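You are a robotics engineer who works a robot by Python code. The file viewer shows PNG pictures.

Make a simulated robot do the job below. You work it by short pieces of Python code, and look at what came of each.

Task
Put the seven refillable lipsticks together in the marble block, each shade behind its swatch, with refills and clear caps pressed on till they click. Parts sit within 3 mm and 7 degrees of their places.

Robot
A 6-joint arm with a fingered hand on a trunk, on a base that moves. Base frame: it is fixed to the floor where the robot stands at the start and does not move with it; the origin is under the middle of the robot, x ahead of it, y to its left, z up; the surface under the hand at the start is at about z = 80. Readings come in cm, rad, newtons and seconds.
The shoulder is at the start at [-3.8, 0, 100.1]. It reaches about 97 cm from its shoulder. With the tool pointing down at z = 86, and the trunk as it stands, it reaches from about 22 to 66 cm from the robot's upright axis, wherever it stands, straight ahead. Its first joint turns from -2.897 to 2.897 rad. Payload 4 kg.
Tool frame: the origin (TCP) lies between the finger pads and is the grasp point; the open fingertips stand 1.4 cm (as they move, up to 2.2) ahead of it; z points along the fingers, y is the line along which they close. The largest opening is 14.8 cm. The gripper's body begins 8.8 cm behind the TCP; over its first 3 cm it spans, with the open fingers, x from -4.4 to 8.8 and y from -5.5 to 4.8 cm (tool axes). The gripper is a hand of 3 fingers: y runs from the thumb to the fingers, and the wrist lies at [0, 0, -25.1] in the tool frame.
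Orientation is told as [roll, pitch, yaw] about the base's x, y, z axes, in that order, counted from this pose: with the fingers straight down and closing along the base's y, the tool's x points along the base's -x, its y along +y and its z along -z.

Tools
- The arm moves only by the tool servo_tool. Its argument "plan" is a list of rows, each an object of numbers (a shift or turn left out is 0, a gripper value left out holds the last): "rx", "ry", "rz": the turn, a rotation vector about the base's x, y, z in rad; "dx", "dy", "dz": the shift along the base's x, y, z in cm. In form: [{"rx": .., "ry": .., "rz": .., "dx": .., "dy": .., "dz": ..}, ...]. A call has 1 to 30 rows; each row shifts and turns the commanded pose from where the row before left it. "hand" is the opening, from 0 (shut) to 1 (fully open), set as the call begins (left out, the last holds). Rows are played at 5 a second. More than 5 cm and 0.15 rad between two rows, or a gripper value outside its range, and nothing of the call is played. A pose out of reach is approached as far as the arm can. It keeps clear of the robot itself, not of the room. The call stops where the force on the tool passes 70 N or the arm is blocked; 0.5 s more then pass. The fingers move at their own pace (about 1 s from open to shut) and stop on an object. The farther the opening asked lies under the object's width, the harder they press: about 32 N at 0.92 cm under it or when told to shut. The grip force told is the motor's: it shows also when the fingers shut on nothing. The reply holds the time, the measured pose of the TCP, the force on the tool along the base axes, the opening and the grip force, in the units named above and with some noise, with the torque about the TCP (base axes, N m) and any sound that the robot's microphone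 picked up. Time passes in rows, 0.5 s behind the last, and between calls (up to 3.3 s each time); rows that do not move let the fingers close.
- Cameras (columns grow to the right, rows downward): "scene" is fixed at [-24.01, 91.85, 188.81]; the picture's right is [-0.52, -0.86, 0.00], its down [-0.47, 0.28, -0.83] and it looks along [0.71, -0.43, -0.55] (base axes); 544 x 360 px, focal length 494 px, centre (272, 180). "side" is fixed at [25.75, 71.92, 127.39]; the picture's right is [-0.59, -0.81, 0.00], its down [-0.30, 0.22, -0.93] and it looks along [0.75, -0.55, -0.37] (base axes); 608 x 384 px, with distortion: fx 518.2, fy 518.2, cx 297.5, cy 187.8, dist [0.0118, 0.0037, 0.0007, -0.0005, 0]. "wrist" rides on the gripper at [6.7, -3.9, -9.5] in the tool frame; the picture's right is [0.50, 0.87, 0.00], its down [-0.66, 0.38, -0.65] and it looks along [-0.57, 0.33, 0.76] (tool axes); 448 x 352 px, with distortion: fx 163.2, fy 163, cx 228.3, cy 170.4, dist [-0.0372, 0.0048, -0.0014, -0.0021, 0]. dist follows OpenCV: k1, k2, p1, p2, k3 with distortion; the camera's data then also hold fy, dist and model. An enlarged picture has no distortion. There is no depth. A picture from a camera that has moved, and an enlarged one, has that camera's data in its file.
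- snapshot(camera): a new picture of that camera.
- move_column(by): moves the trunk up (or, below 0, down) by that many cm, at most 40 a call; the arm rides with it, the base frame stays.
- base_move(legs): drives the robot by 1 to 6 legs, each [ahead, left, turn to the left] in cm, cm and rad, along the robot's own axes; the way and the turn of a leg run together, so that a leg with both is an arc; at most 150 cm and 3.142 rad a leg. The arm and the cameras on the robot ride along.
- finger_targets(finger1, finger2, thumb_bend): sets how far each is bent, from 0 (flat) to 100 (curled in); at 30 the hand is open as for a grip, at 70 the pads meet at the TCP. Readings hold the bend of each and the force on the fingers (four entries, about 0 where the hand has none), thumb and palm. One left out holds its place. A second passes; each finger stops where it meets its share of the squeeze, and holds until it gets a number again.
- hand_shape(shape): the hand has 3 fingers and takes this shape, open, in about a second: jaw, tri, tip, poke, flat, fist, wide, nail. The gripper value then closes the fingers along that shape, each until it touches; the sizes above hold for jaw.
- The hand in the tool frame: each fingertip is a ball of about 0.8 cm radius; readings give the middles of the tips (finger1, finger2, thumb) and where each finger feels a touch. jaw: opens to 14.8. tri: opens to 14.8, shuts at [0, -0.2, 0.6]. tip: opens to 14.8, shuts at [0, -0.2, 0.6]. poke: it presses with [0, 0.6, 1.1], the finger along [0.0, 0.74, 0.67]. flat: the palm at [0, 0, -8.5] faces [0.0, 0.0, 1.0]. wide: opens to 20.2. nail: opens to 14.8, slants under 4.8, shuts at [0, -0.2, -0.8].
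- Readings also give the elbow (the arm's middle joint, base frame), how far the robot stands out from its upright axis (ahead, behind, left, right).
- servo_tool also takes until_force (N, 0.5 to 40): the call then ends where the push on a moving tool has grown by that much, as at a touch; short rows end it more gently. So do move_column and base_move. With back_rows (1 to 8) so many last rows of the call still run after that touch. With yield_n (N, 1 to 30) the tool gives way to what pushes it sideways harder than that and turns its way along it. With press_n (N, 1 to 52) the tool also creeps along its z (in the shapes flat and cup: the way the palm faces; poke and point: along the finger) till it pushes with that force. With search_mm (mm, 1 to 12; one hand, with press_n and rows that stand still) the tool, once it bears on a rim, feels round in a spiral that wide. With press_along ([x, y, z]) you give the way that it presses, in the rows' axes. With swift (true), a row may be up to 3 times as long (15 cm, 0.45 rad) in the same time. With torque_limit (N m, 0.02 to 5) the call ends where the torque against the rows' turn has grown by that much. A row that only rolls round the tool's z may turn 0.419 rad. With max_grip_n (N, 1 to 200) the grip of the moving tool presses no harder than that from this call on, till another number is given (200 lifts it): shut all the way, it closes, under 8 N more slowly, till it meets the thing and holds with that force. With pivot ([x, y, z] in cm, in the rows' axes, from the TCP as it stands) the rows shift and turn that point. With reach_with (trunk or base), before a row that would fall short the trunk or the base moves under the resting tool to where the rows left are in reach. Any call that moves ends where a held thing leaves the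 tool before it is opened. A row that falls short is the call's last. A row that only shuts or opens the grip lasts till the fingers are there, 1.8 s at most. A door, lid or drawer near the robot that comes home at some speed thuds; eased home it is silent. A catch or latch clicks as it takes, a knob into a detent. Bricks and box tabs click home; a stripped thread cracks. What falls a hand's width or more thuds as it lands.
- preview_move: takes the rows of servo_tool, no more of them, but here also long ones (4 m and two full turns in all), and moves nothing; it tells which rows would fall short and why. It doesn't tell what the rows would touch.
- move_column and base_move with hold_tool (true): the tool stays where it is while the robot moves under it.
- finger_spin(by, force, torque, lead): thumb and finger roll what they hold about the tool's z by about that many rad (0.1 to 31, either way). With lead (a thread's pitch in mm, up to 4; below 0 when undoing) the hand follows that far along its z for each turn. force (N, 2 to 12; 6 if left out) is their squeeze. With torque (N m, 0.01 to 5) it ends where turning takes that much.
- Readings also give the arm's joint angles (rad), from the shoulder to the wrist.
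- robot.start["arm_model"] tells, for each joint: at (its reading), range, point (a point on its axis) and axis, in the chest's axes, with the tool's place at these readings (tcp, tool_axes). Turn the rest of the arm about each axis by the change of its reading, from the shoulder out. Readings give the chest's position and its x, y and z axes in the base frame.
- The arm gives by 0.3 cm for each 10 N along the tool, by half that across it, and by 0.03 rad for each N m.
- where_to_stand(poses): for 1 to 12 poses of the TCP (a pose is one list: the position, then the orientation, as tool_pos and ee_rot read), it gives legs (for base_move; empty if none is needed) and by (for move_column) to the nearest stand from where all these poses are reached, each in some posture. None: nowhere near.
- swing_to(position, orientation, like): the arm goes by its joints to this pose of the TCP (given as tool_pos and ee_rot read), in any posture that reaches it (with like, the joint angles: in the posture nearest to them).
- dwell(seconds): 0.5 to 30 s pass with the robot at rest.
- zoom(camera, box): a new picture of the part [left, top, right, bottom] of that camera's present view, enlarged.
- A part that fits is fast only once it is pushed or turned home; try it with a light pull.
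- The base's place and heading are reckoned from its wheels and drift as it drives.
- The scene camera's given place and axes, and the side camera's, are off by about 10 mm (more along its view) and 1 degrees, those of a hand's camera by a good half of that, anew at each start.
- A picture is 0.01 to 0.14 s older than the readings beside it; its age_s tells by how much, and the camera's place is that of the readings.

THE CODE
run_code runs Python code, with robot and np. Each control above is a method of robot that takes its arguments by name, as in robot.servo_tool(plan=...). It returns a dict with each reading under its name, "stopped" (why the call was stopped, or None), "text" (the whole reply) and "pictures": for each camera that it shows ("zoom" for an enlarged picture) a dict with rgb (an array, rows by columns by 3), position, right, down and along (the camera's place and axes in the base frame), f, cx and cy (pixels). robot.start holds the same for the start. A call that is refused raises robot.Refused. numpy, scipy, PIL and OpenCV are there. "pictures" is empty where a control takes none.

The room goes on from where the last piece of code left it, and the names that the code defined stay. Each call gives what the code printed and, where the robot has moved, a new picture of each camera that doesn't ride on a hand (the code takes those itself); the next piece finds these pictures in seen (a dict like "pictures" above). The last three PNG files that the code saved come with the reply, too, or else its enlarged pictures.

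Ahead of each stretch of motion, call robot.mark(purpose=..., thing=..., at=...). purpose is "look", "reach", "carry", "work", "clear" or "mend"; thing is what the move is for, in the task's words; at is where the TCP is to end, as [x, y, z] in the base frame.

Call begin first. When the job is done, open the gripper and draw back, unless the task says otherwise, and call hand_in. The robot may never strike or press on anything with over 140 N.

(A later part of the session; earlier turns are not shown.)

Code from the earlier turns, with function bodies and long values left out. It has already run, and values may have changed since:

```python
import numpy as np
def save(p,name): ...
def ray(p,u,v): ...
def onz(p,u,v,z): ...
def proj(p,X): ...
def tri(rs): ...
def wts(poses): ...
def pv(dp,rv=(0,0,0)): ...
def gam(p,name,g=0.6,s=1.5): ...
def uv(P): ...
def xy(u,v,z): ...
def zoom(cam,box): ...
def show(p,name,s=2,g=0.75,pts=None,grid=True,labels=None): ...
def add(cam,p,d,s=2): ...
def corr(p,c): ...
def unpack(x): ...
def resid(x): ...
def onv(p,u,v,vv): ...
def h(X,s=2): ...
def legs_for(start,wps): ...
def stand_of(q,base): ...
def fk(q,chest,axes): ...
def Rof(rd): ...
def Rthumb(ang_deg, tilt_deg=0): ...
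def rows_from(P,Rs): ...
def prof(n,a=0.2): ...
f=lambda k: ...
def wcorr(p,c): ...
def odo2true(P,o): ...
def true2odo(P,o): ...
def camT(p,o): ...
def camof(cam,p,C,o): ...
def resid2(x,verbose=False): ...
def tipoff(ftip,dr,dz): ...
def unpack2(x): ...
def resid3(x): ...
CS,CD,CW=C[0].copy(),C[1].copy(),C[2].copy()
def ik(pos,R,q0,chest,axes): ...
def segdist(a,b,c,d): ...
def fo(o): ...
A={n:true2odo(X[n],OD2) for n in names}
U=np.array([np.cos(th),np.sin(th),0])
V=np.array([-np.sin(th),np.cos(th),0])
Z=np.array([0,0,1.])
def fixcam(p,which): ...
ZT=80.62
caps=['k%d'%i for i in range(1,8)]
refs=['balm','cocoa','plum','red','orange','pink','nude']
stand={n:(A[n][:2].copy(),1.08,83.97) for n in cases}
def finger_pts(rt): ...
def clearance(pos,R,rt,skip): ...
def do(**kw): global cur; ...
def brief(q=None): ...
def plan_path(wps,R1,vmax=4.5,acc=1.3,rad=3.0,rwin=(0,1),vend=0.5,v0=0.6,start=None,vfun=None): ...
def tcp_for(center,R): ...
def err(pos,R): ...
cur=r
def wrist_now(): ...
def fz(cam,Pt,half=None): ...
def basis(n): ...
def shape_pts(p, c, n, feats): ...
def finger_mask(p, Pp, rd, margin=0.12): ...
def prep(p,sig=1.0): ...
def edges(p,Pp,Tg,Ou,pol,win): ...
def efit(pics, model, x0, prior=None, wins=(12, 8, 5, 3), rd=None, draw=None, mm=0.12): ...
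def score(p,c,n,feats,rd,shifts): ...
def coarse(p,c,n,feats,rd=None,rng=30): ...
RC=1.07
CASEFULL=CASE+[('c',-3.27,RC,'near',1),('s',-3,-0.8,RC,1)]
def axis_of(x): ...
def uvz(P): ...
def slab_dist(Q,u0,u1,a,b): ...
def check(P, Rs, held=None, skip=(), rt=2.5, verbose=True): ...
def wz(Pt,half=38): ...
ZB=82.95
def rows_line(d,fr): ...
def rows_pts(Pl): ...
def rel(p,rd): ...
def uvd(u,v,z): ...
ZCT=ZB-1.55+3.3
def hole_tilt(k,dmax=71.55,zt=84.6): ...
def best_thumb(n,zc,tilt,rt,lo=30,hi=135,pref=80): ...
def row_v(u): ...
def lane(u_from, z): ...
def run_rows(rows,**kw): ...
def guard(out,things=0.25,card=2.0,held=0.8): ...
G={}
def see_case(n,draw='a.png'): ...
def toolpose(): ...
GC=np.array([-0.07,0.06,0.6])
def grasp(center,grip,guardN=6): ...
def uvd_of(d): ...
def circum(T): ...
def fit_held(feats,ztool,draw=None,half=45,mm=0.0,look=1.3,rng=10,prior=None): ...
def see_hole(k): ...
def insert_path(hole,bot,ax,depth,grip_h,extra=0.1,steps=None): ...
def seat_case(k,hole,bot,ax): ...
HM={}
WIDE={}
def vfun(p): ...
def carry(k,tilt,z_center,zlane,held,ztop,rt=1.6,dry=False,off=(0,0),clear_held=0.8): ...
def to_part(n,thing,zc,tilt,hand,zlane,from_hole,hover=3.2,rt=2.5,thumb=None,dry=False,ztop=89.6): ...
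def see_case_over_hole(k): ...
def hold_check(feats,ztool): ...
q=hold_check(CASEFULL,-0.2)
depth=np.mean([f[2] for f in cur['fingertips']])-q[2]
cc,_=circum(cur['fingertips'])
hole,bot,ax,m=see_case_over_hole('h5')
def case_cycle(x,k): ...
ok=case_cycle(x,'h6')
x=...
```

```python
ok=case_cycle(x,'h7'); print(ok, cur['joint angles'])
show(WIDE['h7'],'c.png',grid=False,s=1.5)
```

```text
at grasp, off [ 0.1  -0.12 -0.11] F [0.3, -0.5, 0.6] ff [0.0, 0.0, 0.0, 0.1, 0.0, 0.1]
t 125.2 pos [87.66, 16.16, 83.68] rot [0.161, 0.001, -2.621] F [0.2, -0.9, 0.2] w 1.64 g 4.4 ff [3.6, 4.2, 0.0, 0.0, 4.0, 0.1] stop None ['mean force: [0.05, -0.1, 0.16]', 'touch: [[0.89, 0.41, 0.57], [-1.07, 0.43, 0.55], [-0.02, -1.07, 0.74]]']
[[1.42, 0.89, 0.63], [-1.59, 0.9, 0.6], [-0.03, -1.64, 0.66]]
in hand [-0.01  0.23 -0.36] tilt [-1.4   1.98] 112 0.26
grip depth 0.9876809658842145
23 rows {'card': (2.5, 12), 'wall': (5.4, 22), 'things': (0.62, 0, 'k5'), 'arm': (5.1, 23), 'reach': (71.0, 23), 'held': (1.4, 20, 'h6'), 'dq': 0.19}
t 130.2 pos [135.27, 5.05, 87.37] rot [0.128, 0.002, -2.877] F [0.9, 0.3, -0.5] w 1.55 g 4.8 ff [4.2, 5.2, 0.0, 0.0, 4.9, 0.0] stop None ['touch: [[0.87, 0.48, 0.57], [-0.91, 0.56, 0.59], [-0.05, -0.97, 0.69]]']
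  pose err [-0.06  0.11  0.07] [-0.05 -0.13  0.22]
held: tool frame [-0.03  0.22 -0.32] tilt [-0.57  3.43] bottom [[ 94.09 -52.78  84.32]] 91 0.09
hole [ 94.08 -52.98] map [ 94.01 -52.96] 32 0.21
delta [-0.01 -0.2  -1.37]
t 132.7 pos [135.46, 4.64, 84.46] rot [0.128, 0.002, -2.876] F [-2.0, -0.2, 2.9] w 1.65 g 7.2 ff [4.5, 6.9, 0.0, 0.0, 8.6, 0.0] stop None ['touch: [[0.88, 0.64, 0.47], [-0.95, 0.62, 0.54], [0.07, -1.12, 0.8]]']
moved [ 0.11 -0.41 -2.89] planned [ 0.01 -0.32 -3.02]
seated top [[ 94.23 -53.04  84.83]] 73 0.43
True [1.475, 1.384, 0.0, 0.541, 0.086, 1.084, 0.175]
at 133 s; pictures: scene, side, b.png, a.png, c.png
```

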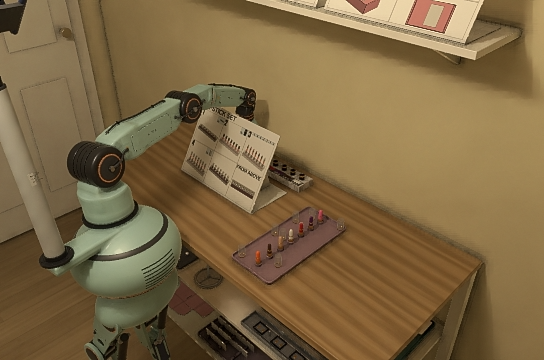

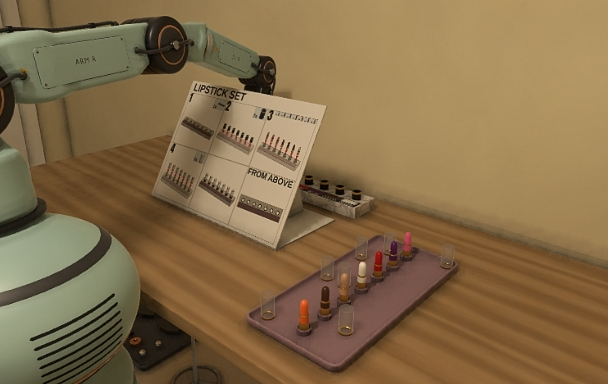

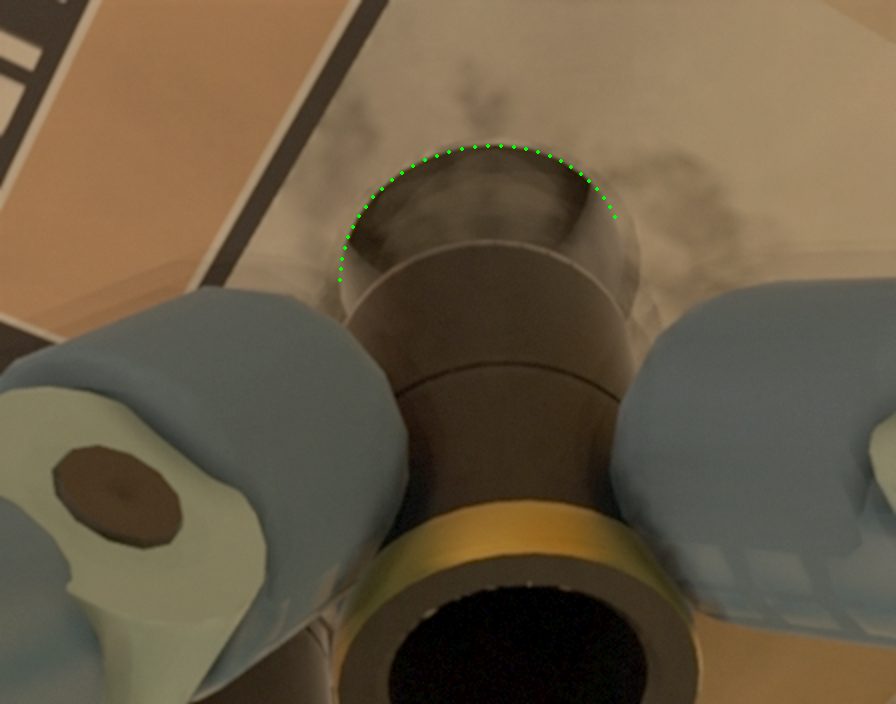

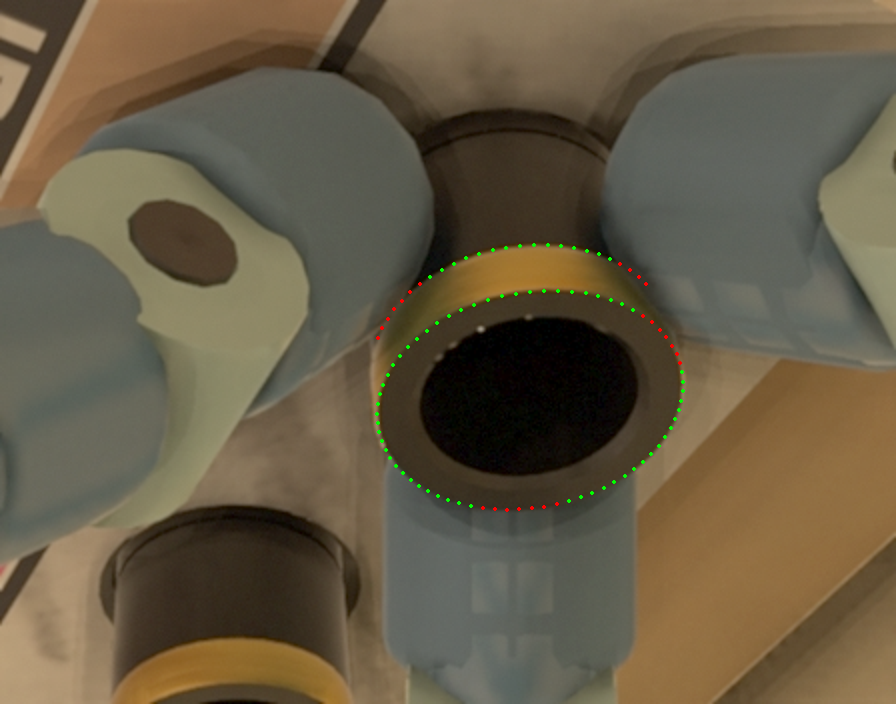

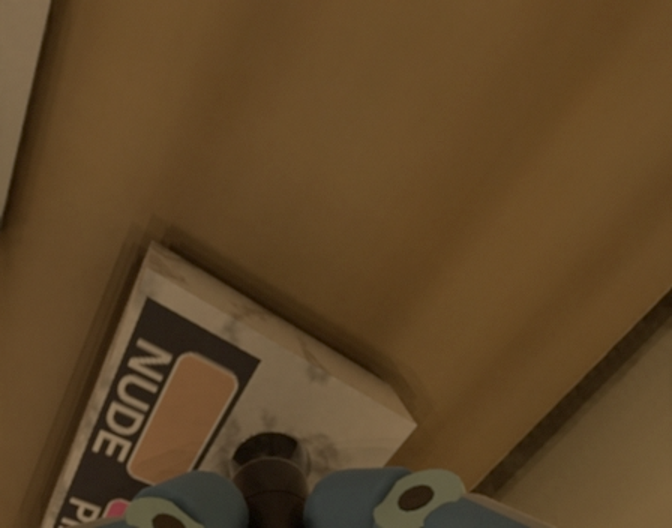

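```python
for k in HM: print(k,uvz(np.array(HM[k])))
for i in range(7): A['h%d'%(i+1)]=xy(65.33+4.785*i,-52.67-0.052*i,ZB); stand['h%d'%(i+1)]=(A['h%d'%(i+1)][:2].copy(),1.08,ZCT)
for n in refs: print(n,uv(A[n]))
for n in caps: print(n,uv(A[n]))
keep=dict(stand)
for n,tl in (('red',6),('nude',9),('pink',8),('orange',6),('plum',6),('cocoa',7),('balm',9)):
    print(n,[best_thumb(n,83.35,tl,rt) for rt in (2.15,2.4)]); stand.pop(n)
stand.clear(); stand.update(keep)
Zd=fz('side',A['red']-2.2*Z)
REF=lambda x:[('s',-0.95,-0.25,x[0],0),('s',-2.1,-1.2,x[0],0),('c',-x[1],x[0],'near',0),('s',0.3,1.3,x[2],0),('c',-x[3],x[0],'near',0)]
x,n,med=efit([Zd],lambda x:[(np.r_[x[4:6],83.6],Z,REF(x))],[0.72,1.05,0.61,0.17,*A['red'][:2]],wins=(5,3,2),draw='a.png'); print(x[:4].round(3),uv(x[4:6]),n,med)
```

```text
h2 [[ 70.14 -52.7   82.95]]
h3 [[ 74.95 -52.82  82.95]]
h4 [[ 79.76 -52.82  82.95]]
h5 [[ 84.53 -52.86  82.95]]
h6 [[ 89.35 -52.95  82.95]]
h7 [[ 94.08 -52.98  82.95]]
balm [ 44.45 -23.55]
cocoa [ 44.48 -13.55]
plum [ 44.39 -33.51]
red [ 44.42 -28.51]
orange [44.5  -8.61]
pink [ 44.41 -38.56]
nude [ 44.49 -18.54]
k1 [51.15 -7.83]
k2 [ 39.84 -12.77]
k3 [ 51.17 -22.9 ]
k4 [ 47.52 -22.99]
k5 [ 50.86 -33.06]
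k6 [ 47.85 -38.24]
k7 [ 37.24 -40.84]
red [(123, np.float64(1.1056392926153755)), (123, np.float64(1.0323855735117582))]
nude [(123, np.float64(1.1451071228131777)), (123, np.float64(1.1125120039705938))]
pink [(60, np.float64(0.8881091620533431)), (60, np.float64(0.9107515341991185))]
orange [(81, np.float64(1.8348594475725402)), (81, np.float64(1.680778364129647))]
plum [(81, np.float64(1.3092823340603612)), (81, np.float64(1.123475938433967))]
cocoa [(93, np.float64(1.1789698786892249)), (93, np.float64(1.1335808859971879))]
balm [(69, np.float64(0.7745082716924018)), (69, np.float64(0.8306508937797109))]
[ 101.69 6416.89   73.24 6278.01] [ 5682.08 -9713.54] 52 0.04551975012549506
at 133 s; pictures: a.png
```

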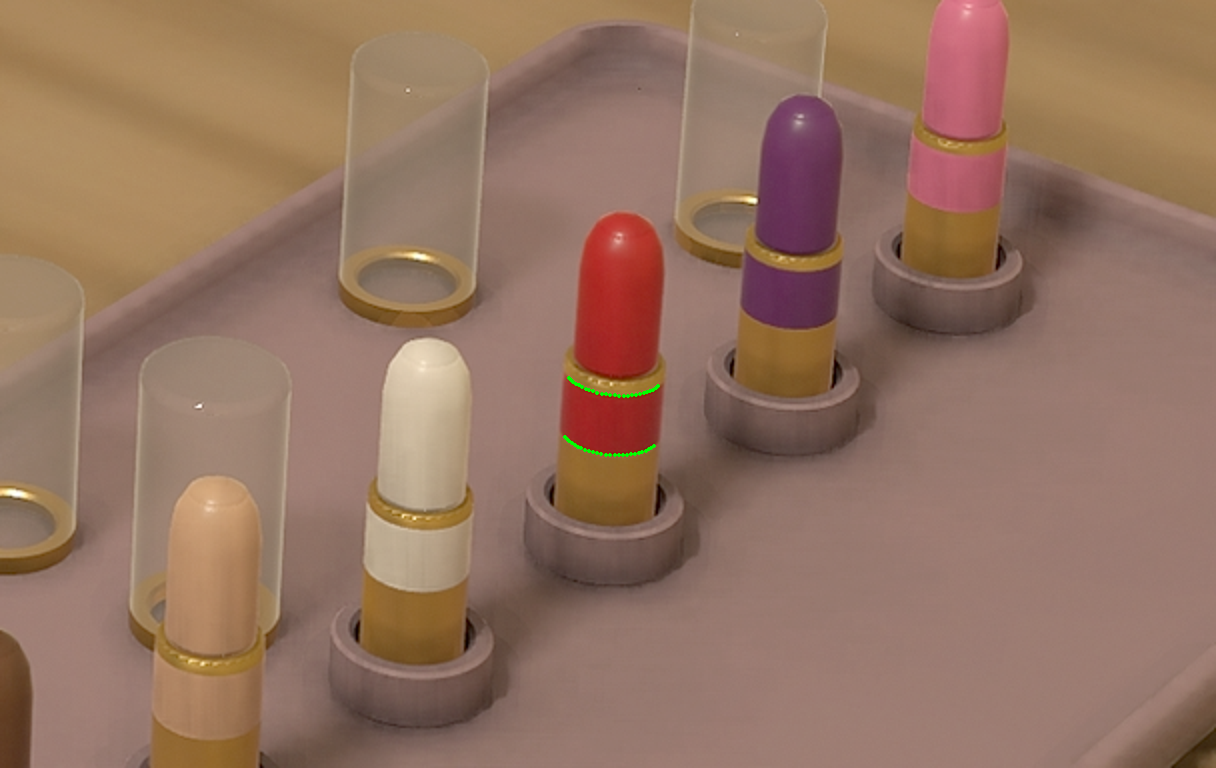

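```python
Zs=fz('scene',A['red']-2.2*Z)
REF=lambda x:[('s',82.65,83.35,x[0],0),('s',81.9,82.45,x[0],0),('c',x[1],x[0],'near',0),('s',83.95,84.9,x[2],0),('c',x[3],x[0],'near',0),('c',ZT,x[6],'near',0),('s',80.75,81.3,x[6],0)]
x,n,med=efit([Zd,Zs],lambda x:[(np.r_[x[4:6],0],Z,REF(x))],[0.72,82.55,0.61,83.42,*A['red'][:2],1.12],prior=[.1,.2,.1,.2,.1,.1,.1],wins=(4,3,2),draw='a.png'); print(x.round(3).tolist(),uv(x[4:6]),n,med)
Zd=fz('side',A['k2']+2*Z); Zs=fz('scene',A['k2']+2*Z)
CAP=lambda x:[('c',ZT,x[0],'near',0),('c',x[1],x[0],'near',0),('c',x[2],x[0],'far',0),('s',81.2,84.2,x[0],0),('c',x[1],x[5],'all',0)]
x,n,med=efit([Zd,Zs],lambda x:[(np.r_[x[3:5],0],Z,CAP(x))],[1.08,80.86,84.72,*A['k2'][:2],0.8],prior=[.1,.1,.2,.1,.1,.1],wins=(4,3,2),draw='b.png'); print(x.round(3).tolist(),uv(x[3:5]),n,med)
```

```text
[0.715, 82.587, 0.598, 83.575, 80.978, 15.371, 1.149] [ 44.33 -28.52] 346 0.20636587957744412
[1.066, 80.874, 84.726, 72.539, 29.459, 0.778] [ 39.81 -12.73] 348 0.279065883957485
at 133 s; pictures: a.png, b.png
```

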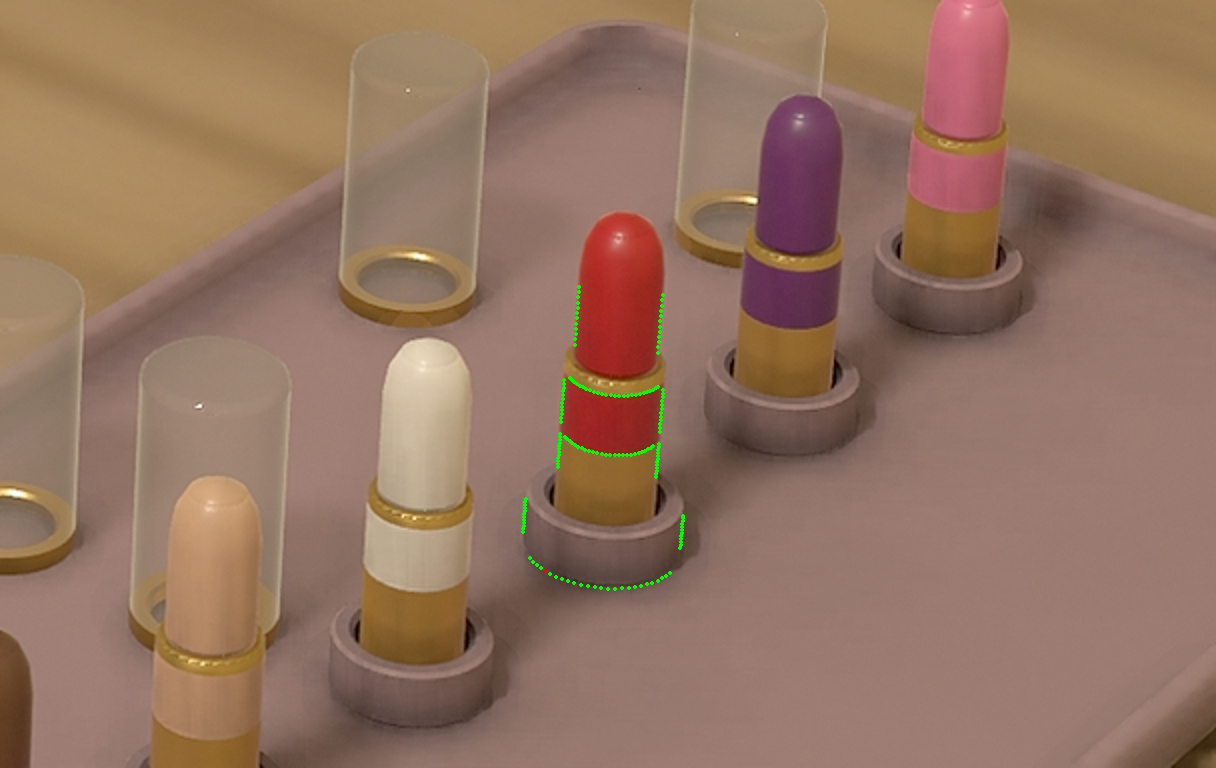

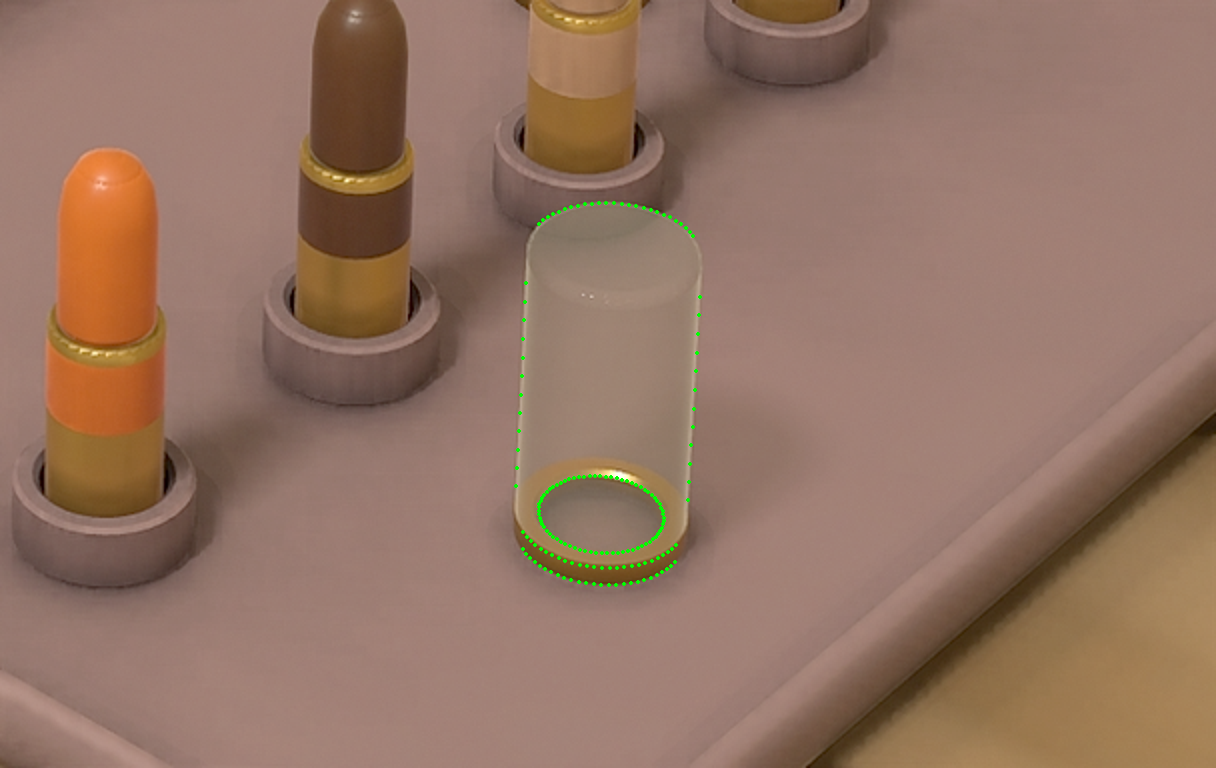

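```python
ZBAND=83.52
for n in refs: A[n]=np.r_[A[n][:2],ZBAND]+uvd(0.05,-0.1,0)
to_part('red','red refill',83.4,6,0.21,88.5,'h7',hover=4.3,rt=2.37,ztop=89.8)
p=wcorr(wz(A['red']),CW); PR=[p]
RR=0.715
REFT=[('s',-0.9,-0.1,RR,0),('s',-1.7,-1.1,RR,0),('c',-0.99,RR,'near',0),('c',0,RR,'near',0),('s',0.45,1.3,0.6,0)]
c0=coarse(p,A['red'],Z,REFT,cur,24)
x,n,med=efit([p],lambda x:[(x[:3],axis_of(x),REFT)],[*c0,0,0],prior=[1,1,.3,.02,.02],wins=(5,3,3),rd=cur,draw='a.png',mm=0.05); print(uvz(x[:3]),np.degrees(x[3:]),uvz(A['red']),n,med)
```

```text
red thumb 120 clear 0.9467033937530832
23 rows {'card': (2.3, 11), 'wall': (5.1, 0), 'things': (0.95, 0, 'h6'), 'arm': (2.6, 0), 'reach': (71.5, 0), 'held': (99, 0, None), 'dq': 0.14}
t 139.0 pos [81.1, 15.3, 87.86] rot [0.101, -0.003, -2.363] F [-0.1, 0.0, -1.1] w 3.11 g 0.2 ff [0.0, 0.0, 0.0, 0.0, 0.0, 0.0] stop None []
  pose err [ 0.01 -0.06 -0.44] [ 0.03  0.27 -0.33]
[[ 44.58 -28.3   84.21]] [0.15 1.73] [[ 44.47 -28.61  83.52]] 124 0.16418798757894743
at 139 s; pictures: scene, side, a.png
```

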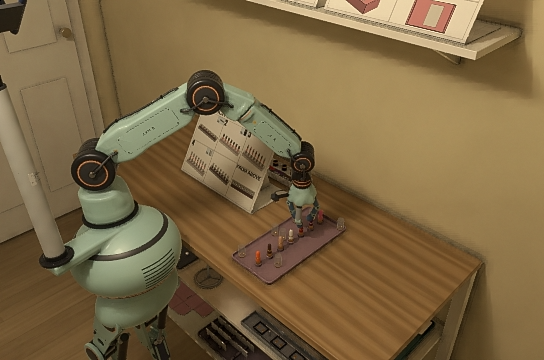

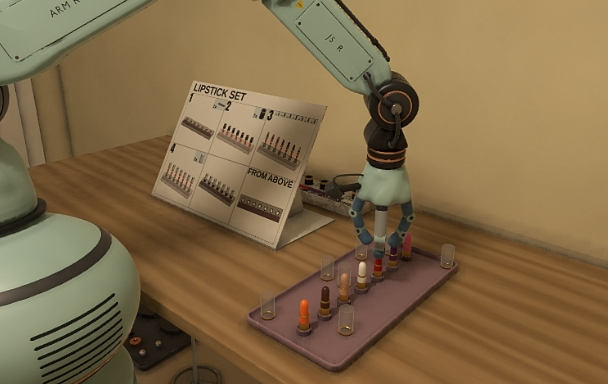

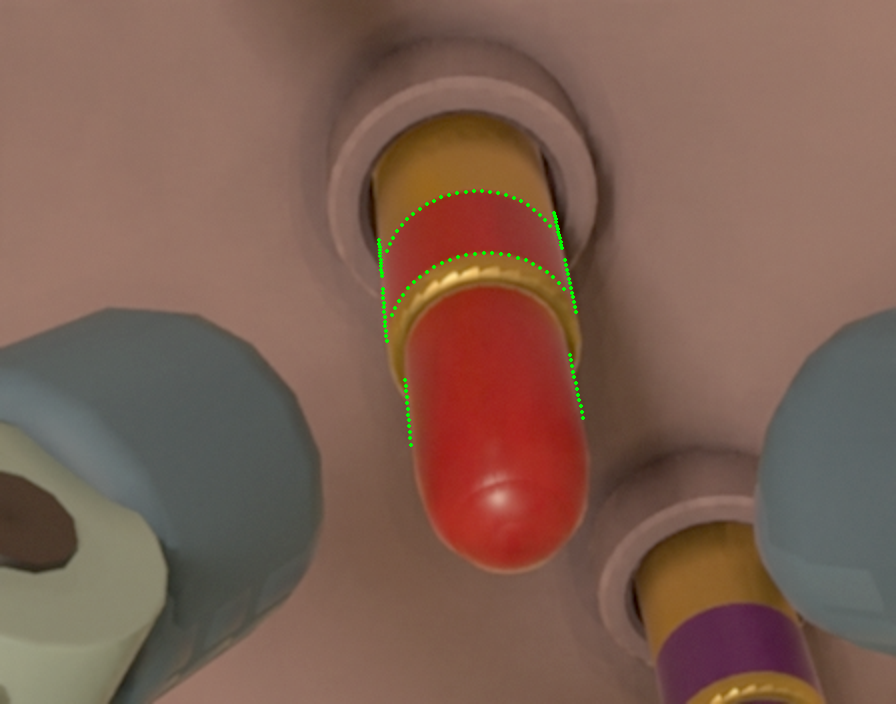

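```python
print(toolpose()[0],cur['tool_pos'])
RF=lambda x:[('s',-0.9,-0.1,x[0],0),('s',-1.7,-1.1,x[0],0),('c',-x[1],x[0],'near',0),('c',0,x[0],'near',0),('s',0.45,1.3,x[2],0),('c',x[3],x[2],'near',0),('c',-x[4],x[5],(-100,100),0)]
x,n,med=efit([p],lambda x:[(np.r_[x[6:8],ZBAND],Z,RF(x))],[0.745,1.0,0.62,0.17,2.1,1.1,*onz(p,*proj(p,x[:3])[0],ZBAND)[:2]],wins=(6,4,3),rd=cur,draw='a.png',mm=0.05); print(x.round(3).tolist(),uv(x[6:8]),n,med)
Zd=fz('side',A['red']+2*Z); show(Zd,'c.png',pts=proj(Zd,np.r_[toolpose()[0]+np.array(cur['fingertips'])@Rof(cur).T,[A['red']]]))
```

```text
[81.04 15.43 88.07] [81.1, 15.3, 87.86]
[0.752, 0.981, 0.633, 0.137, 2.169, 1.162, 81.105, 15.232] [ 44.42 -28.68] 190 0.15368302377789228
at 139 s; pictures: a.png, c.png
```

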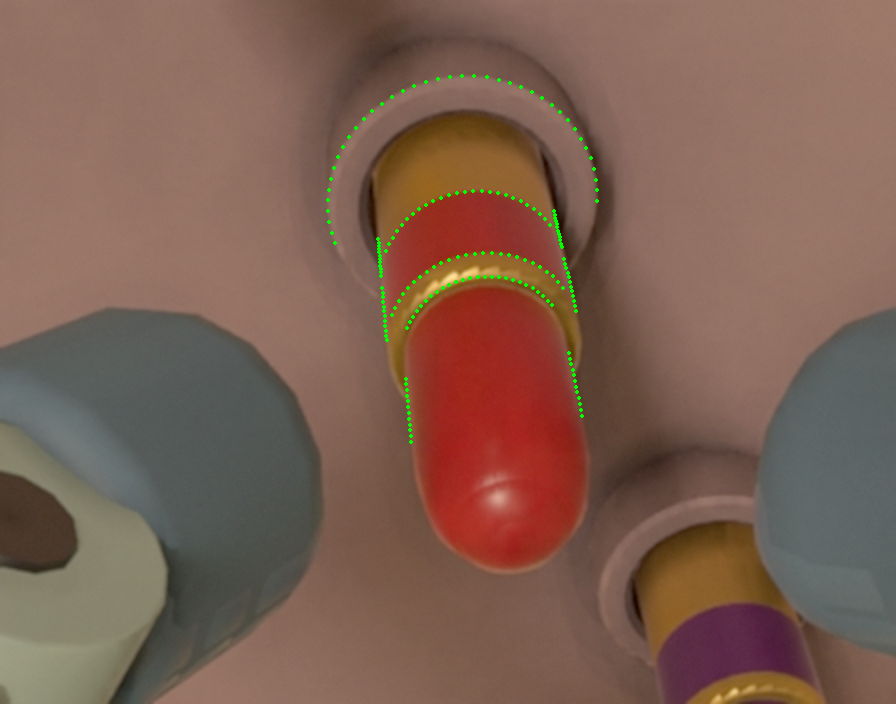

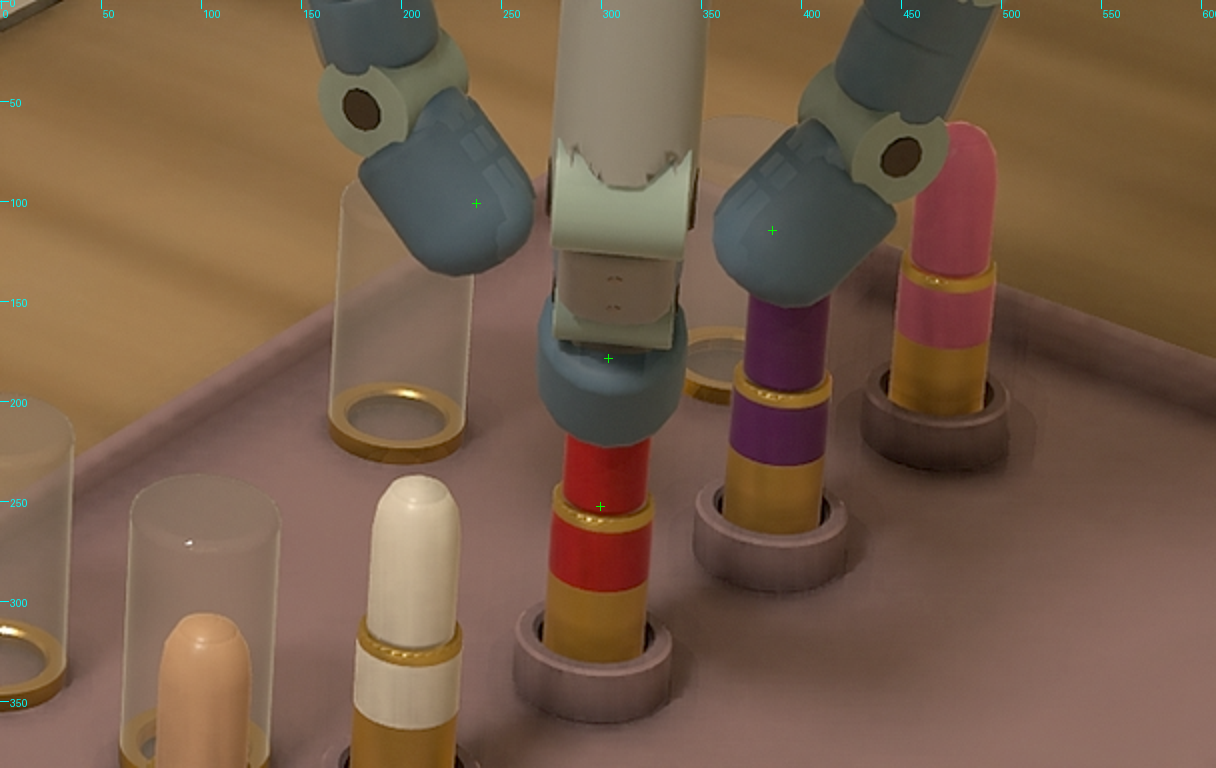

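```python
RR=0.745; RB=0.627
REFT=[('s',-0.9,-0.1,RR,0),('s',-1.7,-1.1,RR,0),('c',-0.98,RR,'near',0),('c',0,RR,'near',0),('s',0.45,1.3,RB,0),('c',-2.16,1.155,(-95,95),0)]
def see_refill(n,draw='a.png',half=38,rng=24):
    p=wcorr(wz(A[n],half),CW); c0=coarse(p,np.r_[A[n][:2],ZBAND],Z,REFT,cur,rng)
    x,k,med=efit([p],lambda x:[(x[:3],Z,REFT)],c0,prior=[1,1,.012],wins=(5,3,3),rd=cur,draw=draw,mm=0.05)
    t,R=toolpose(); print(n,'seen',uvz(x),'map',uvz(A[n]),k,round(med,2),'from grip centre',uvd_of(x-t-R@GC)); return x,k,med
def descend(center):
    t,R=toolpose(); d=np.array(center)-(t+R@GC); dh=d*[1,1,0]; dv=d*[0,0,1]
    assert np.linalg.norm(dh)<0.9,d
    robot.mark(purpose='reach',thing=G['thing'],at=[float(x) for x in t+d])
    do(plan=rows_pts([0*d,0.6*dh+0.12*dv,dh+0.4*dv,dh+0.72*dv,dh+0.92*dv,d]))
    t2,R2=toolpose(); print('at grasp, off',uvd_of(t2+R2@GC-center),'by reading',uvd_of(np.array(cur['tool_pos'])+R2@[0,0,0.6]-center),'F',cur['contact_force'],'ff',cur['finger forces'])
    assert cur['stopped'] is None and max(cur['finger forces'])<1.0 and np.linalg.norm(cur['contact_force'])<3.5
def close(grip):
    do(plan=[dict(dx=0)],hand=0.0,max_grip_n=grip); brief(); print(cur['fingertips']); G['last']=G['thing']
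x,k,med=see_refill('red'); A['red']=x.copy()
descend(x-0.12*Z)
x,k,med=see_refill('red','a.png',half=50)
Zd=fz('side',A['red']+0.5*Z); show(Zd,'c.png',pts=proj(Zd,np.r_[toolpose()[0]+np.array(cur['fingertips'])@Rof(cur).T,[A['red']]]))
```

```text
red seen [[ 44.43 -28.64  83.59]] map [[ 44.47 -28.61  83.52]] 162 0.18 from grip centre [ 0.03 -0.02 -3.89]
at grasp, off [ 0.05 -0.01 -0.07] by reading [ 0.05 -0.07 -0.06] F [0.7, 0.4, -0.3] ff [0.0, 0.1, 0.0, 0.0, 0.1, 0.0]
red seen [[ 44.51 -28.73  83.52]] map [[ 44.43 -28.64  83.59]] 156 0.25 from grip centre [ 0.03 -0.08  0.12]
at 140 s; pictures: scene, side, a.png, c.png
```

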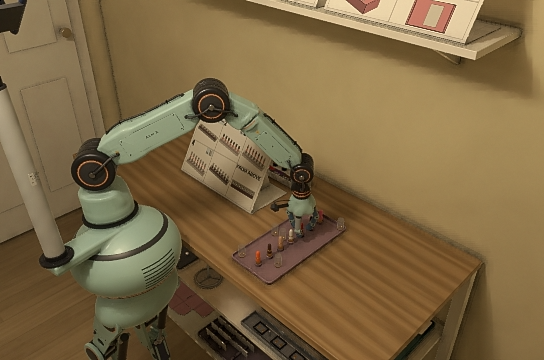

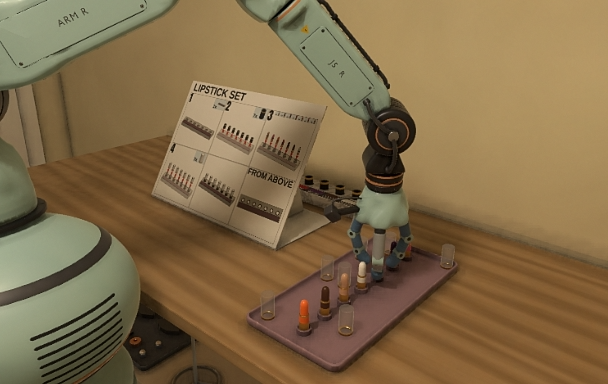

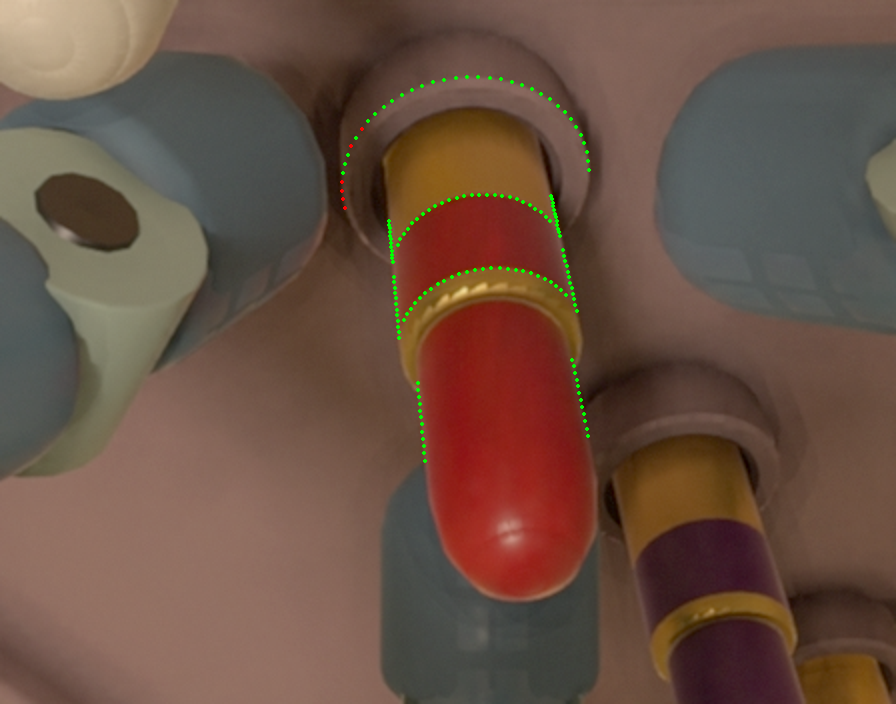

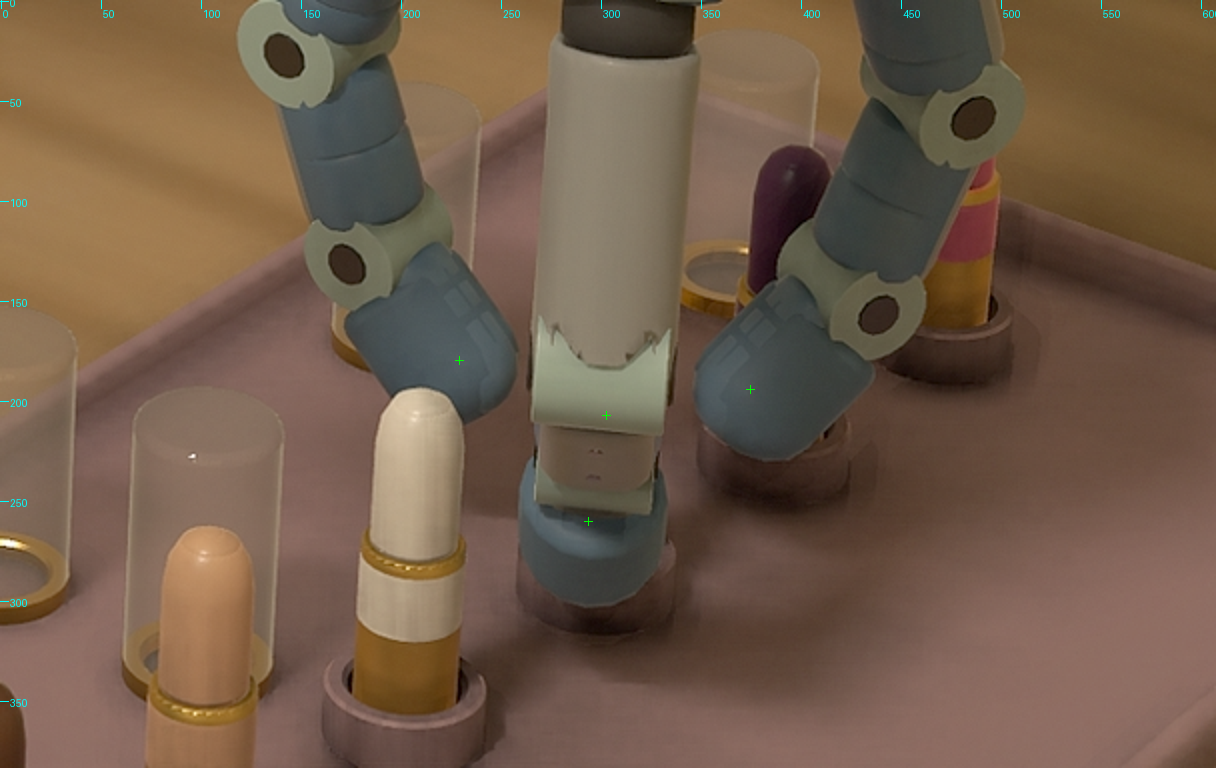

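```python
close(7)
REFH=[('s',-2.7,-1.6,RR,0),('c',-0.98,RR,'near',0),('c',0,RR,'near',0),('s',0.45,1.3,RB,0),('c',1.9,0.53,'far',0)]
t,R=toolpose(); p=wcorr(wz(t-0.4*Z,50),CW)
x,k,med=efit([p],lambda x:[(x[:3],axis_of(x),REFT[:5])],[*x,0,0],prior=[1,1,.03,1,1],wins=(12,8,5,3),rd=cur,draw='a.png',mm=0.0); ax=axis_of(x)
print('in hand',R.T@(x[:3]-t),'tilt',np.degrees([ax@U,ax@V]),k,med)
```

```text
t 141.6 pos [81.14, 15.27, 84.04] rot [0.098, -0.001, -2.363] F [-0.7, -1.4, 1.0] w 0.94 g 4.8 ff [5.1, 4.9, 0.0, 0.1, 5.1, 0.0] stop None ['mean force: [-0.16, 0.09, 0.15]', 'touch: [[0.75, 0.41, 0.57], [-0.7, 0.47, 0.65], [0.04, -0.59, 0.64]]']
[[1.19, 0.73, 0.6], [-1.18, 0.74, 0.6], [-0.01, -1.26, 0.61]]
in hand [-0.08  0.33  0.54] tilt [ 2.32 -1.19] 39 0.15404569410620622
at 142 s; pictures: scene, side, a.png
```

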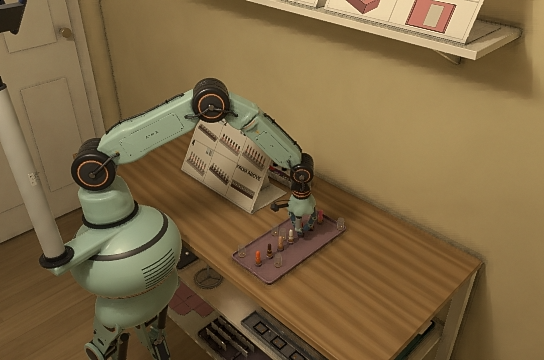

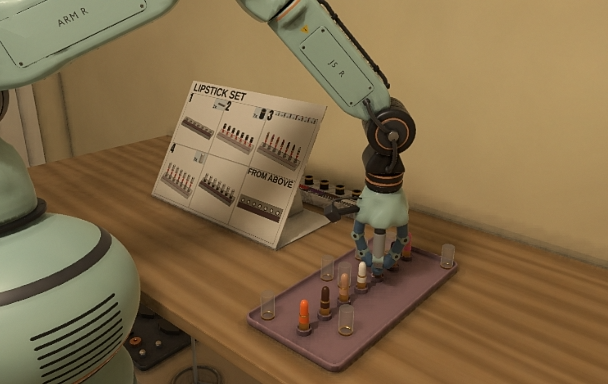

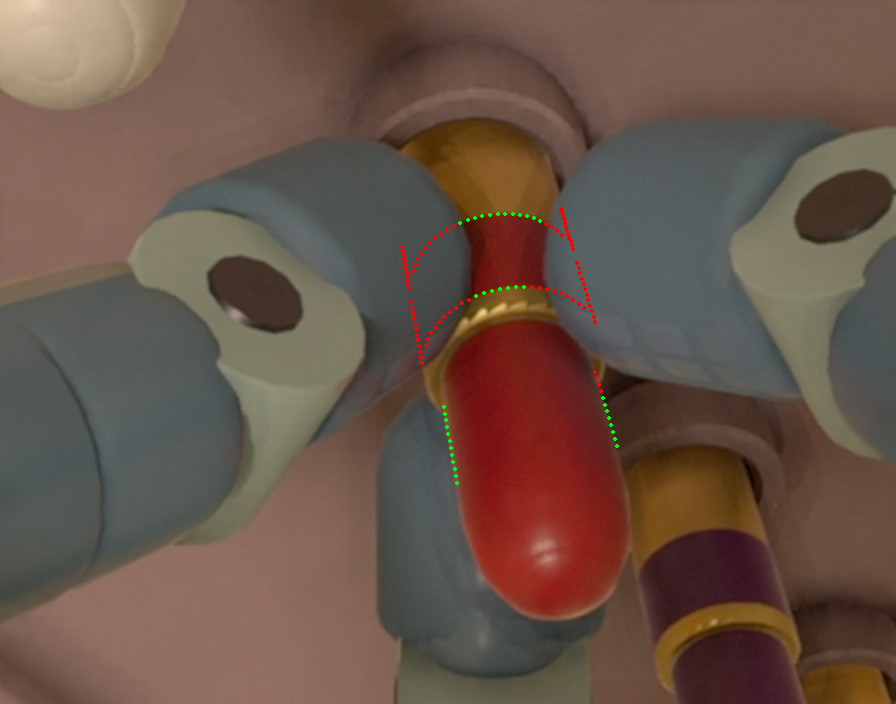

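```python
cc,_=circum(cur['fingertips']); G['drop']=3.4
carry('h4',hole_tilt('h4',zt=86.2),89.0,90.3,(3.55,0.75),90.9,rt=1.4,off=(-cc[0]+0.05,cc[1]+0.15))
t,R=toolpose(); p=wcorr(wz(t-0.9*Z,56),CW); show(p,'a.png')
Zd=fz('side',A['h4']+4*Z); show(Zd,'c.png')
```

```text
19 rows {'card': (3.3, 10), 'wall': (4.8, 19), 'things': (1.09, 0, 'balm'), 'arm': (7.6, 13), 'reach': (71.8, 12), 'held': (1.54, 5, 'plum'), 'dq': 0.15}
t 145.8 pos [121.29, 1.37, 89.73] rot [0.064, -0.006, -2.876] F [-1.2, -0.1, 0.8] w 0.95 g 6.7 ff [6.3, 7.1, 0.1, 0.0, 6.4, 0.0] stop None ['touch: [[0.7, 0.36, 0.66], [-0.67, 0.41, 0.56], [0.0, -0.54, 0.67]]']
  pose err [-0.09  0.09  0.13] [-0.25  0.29  0.28]
at 146 s; pictures: scene, side, a.png, c.png
```

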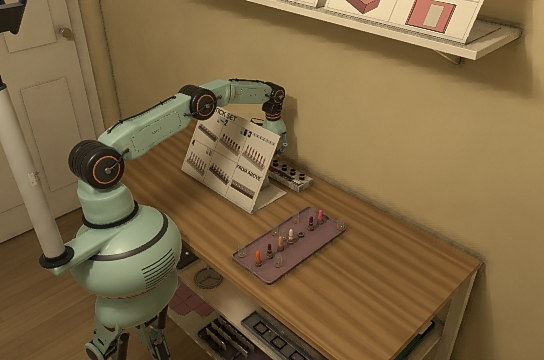

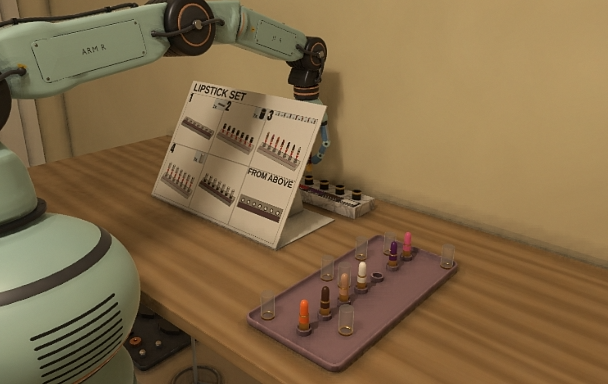

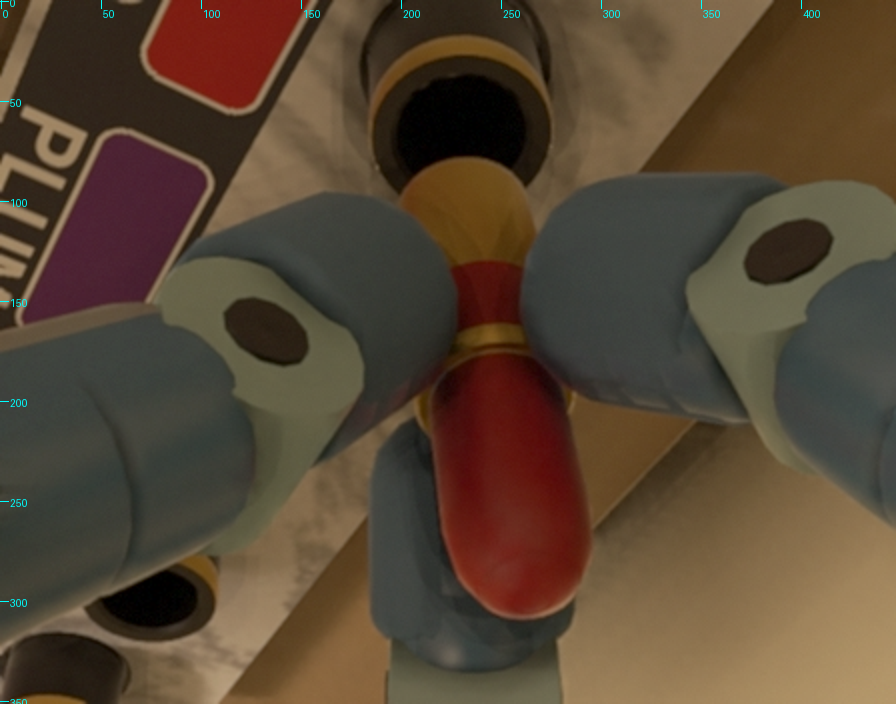

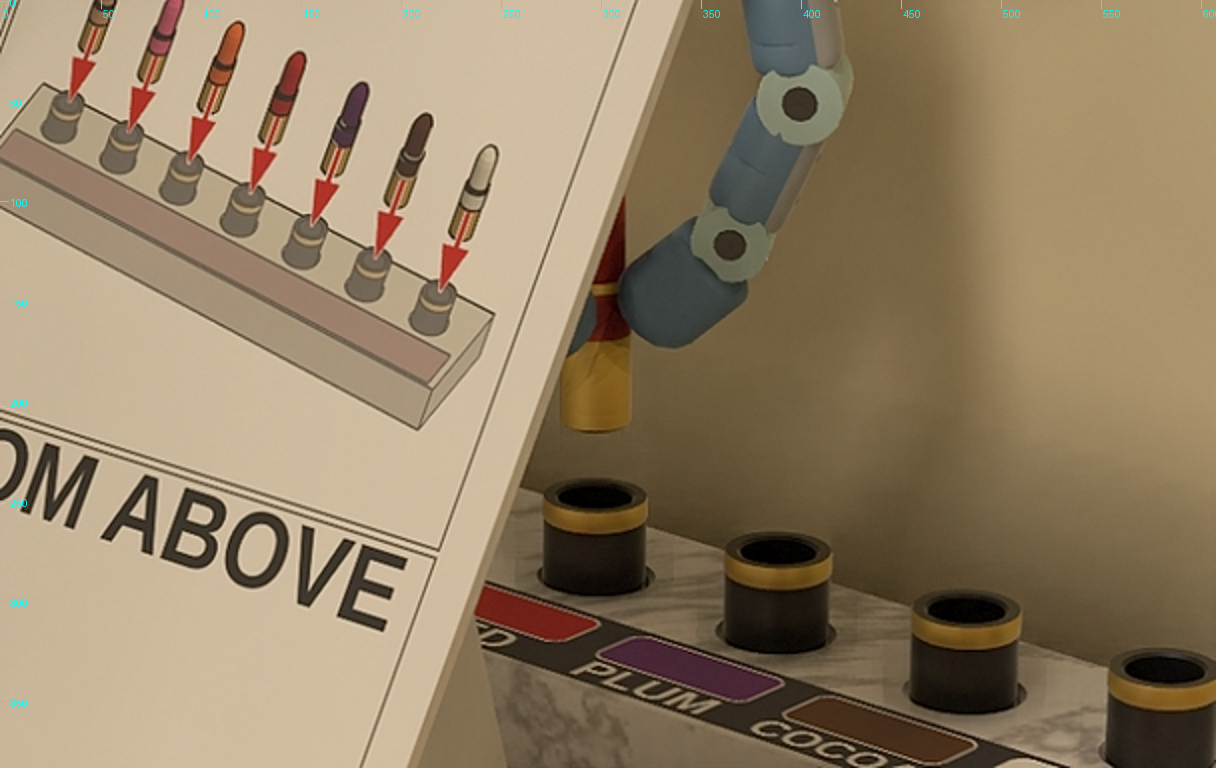

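```python
def fit_held_c(feats,z0,half,look,draw=None,sig=0.02,rng=8,tilts=(-7,-4.5,-2,0.5),wins=(6,4,3),zr=(-0.25,0,0.25)):
    # axis tied to the fingertips' centre; unknowns: offset of that point (2), slide along the axis, tilt (2)
    t,R=toolpose(); cc,_=circum(cur['fingertips']); g=t+R@np.array([cc[0]+0.025,cc[1]+0.10,0.6]); na=-R[:,2]
    p=wcorr(wz(g+look*Z,half),CW)
    def pose(x):
        n=np.array([x[3],x[4],1.]); n/=np.linalg.norm(n); return g+R@np.array([x[0],x[1],0])+x[2]*n,n
    cand=[]; sh=np.array([(a,b) for a in np.arange(-rng,rng+1,2.) for b in np.arange(-4,5,2.)])
    for du in (-2.5,0,2.5):
        for dv in tilts:
            n0=na+np.radians(du)*U+np.radians(dv)*V; n0/=n0[2]
            for dz in zr:
                x0=np.array([0,0,z0+dz,n0[0],n0[1]]); sc=score(p,*pose(x0),feats,cur,sh); cand.append((sc.max(),x0))
    cand.sort(key=lambda k:-k[0]); best=None
    for sc,x0 in cand[:4]:
        x,n,med=efit([p],lambda x:[(*pose(x),feats)],x0,prior=[sig,sig,1,1,1],wins=(10,)+tuple(wins),rd=cur,mm=0.0)
        q=score(p,*pose(x),feats,cur,np.zeros((1,2)))[0]
        if best is None or q>best[0]: best=(q,x,n,med)
    q,x,n,med=best; c,ax=pose(x)
    if draw: efit([p],lambda y:[(c,ax,feats)],[0.],wins=(2,),rd=cur,draw=draw,mm=0.0)
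    print('held: off',x[:2],'slide',round(x[2],2),'tilt',np.degrees([ax@U,ax@V]),n,round(med,2),round(q,3))
    return c,ax,x[2],med
REFH=[('c',-2.87,RR,(-70,70),0),('c',-0.98,RR,(-25,25),0),('c',0,RR,(-25,25),0),('s',0.45,1.3,RB,0),('s',0.5,1.35,RB,0)]
CASEV=[('c',0,RC,(-115,115),1),('c',-0.47,RC,'near',-1)]
def see_mouth(k,draw='b.png'):
    c=np.r_[A[k][:2],ZCT]; p=wcorr(wz(c),CW); c0=coarse(p,c,Z,CASEV,cur,24)
    x,n,med=efit([p],lambda x:[(x[:3],Z,CASEV)],c0,prior=[1,1,.03],wins=(4,3,2),rd=cur,draw=draw,mm=0.0); print('mouth',uvz(x),'map',uv(A[k]),n,round(med,2)); return x,med
c,ax,slide,med=fit_held_c(REFH,0.1,52,-0.3,'a.png'); bot=c-2.9*ax
mouth,m2=see_mouth('h4'); print('bottom',uvz(bot),'delta',uvd_of(mouth-bot))
```

```text
held: off [-0.13  0.03] slide 0.25 tilt [-1.42 -3.48] 84 0.09 0.146
mouth [[ 79.66 -52.85  84.7 ]] map [ 79.69 -52.83] 72 0.12
bottom [[ 79.71 -52.7   86.48]] delta [-0.06 -0.15 -1.79]
at 146 s; pictures: a.png, b.png
```

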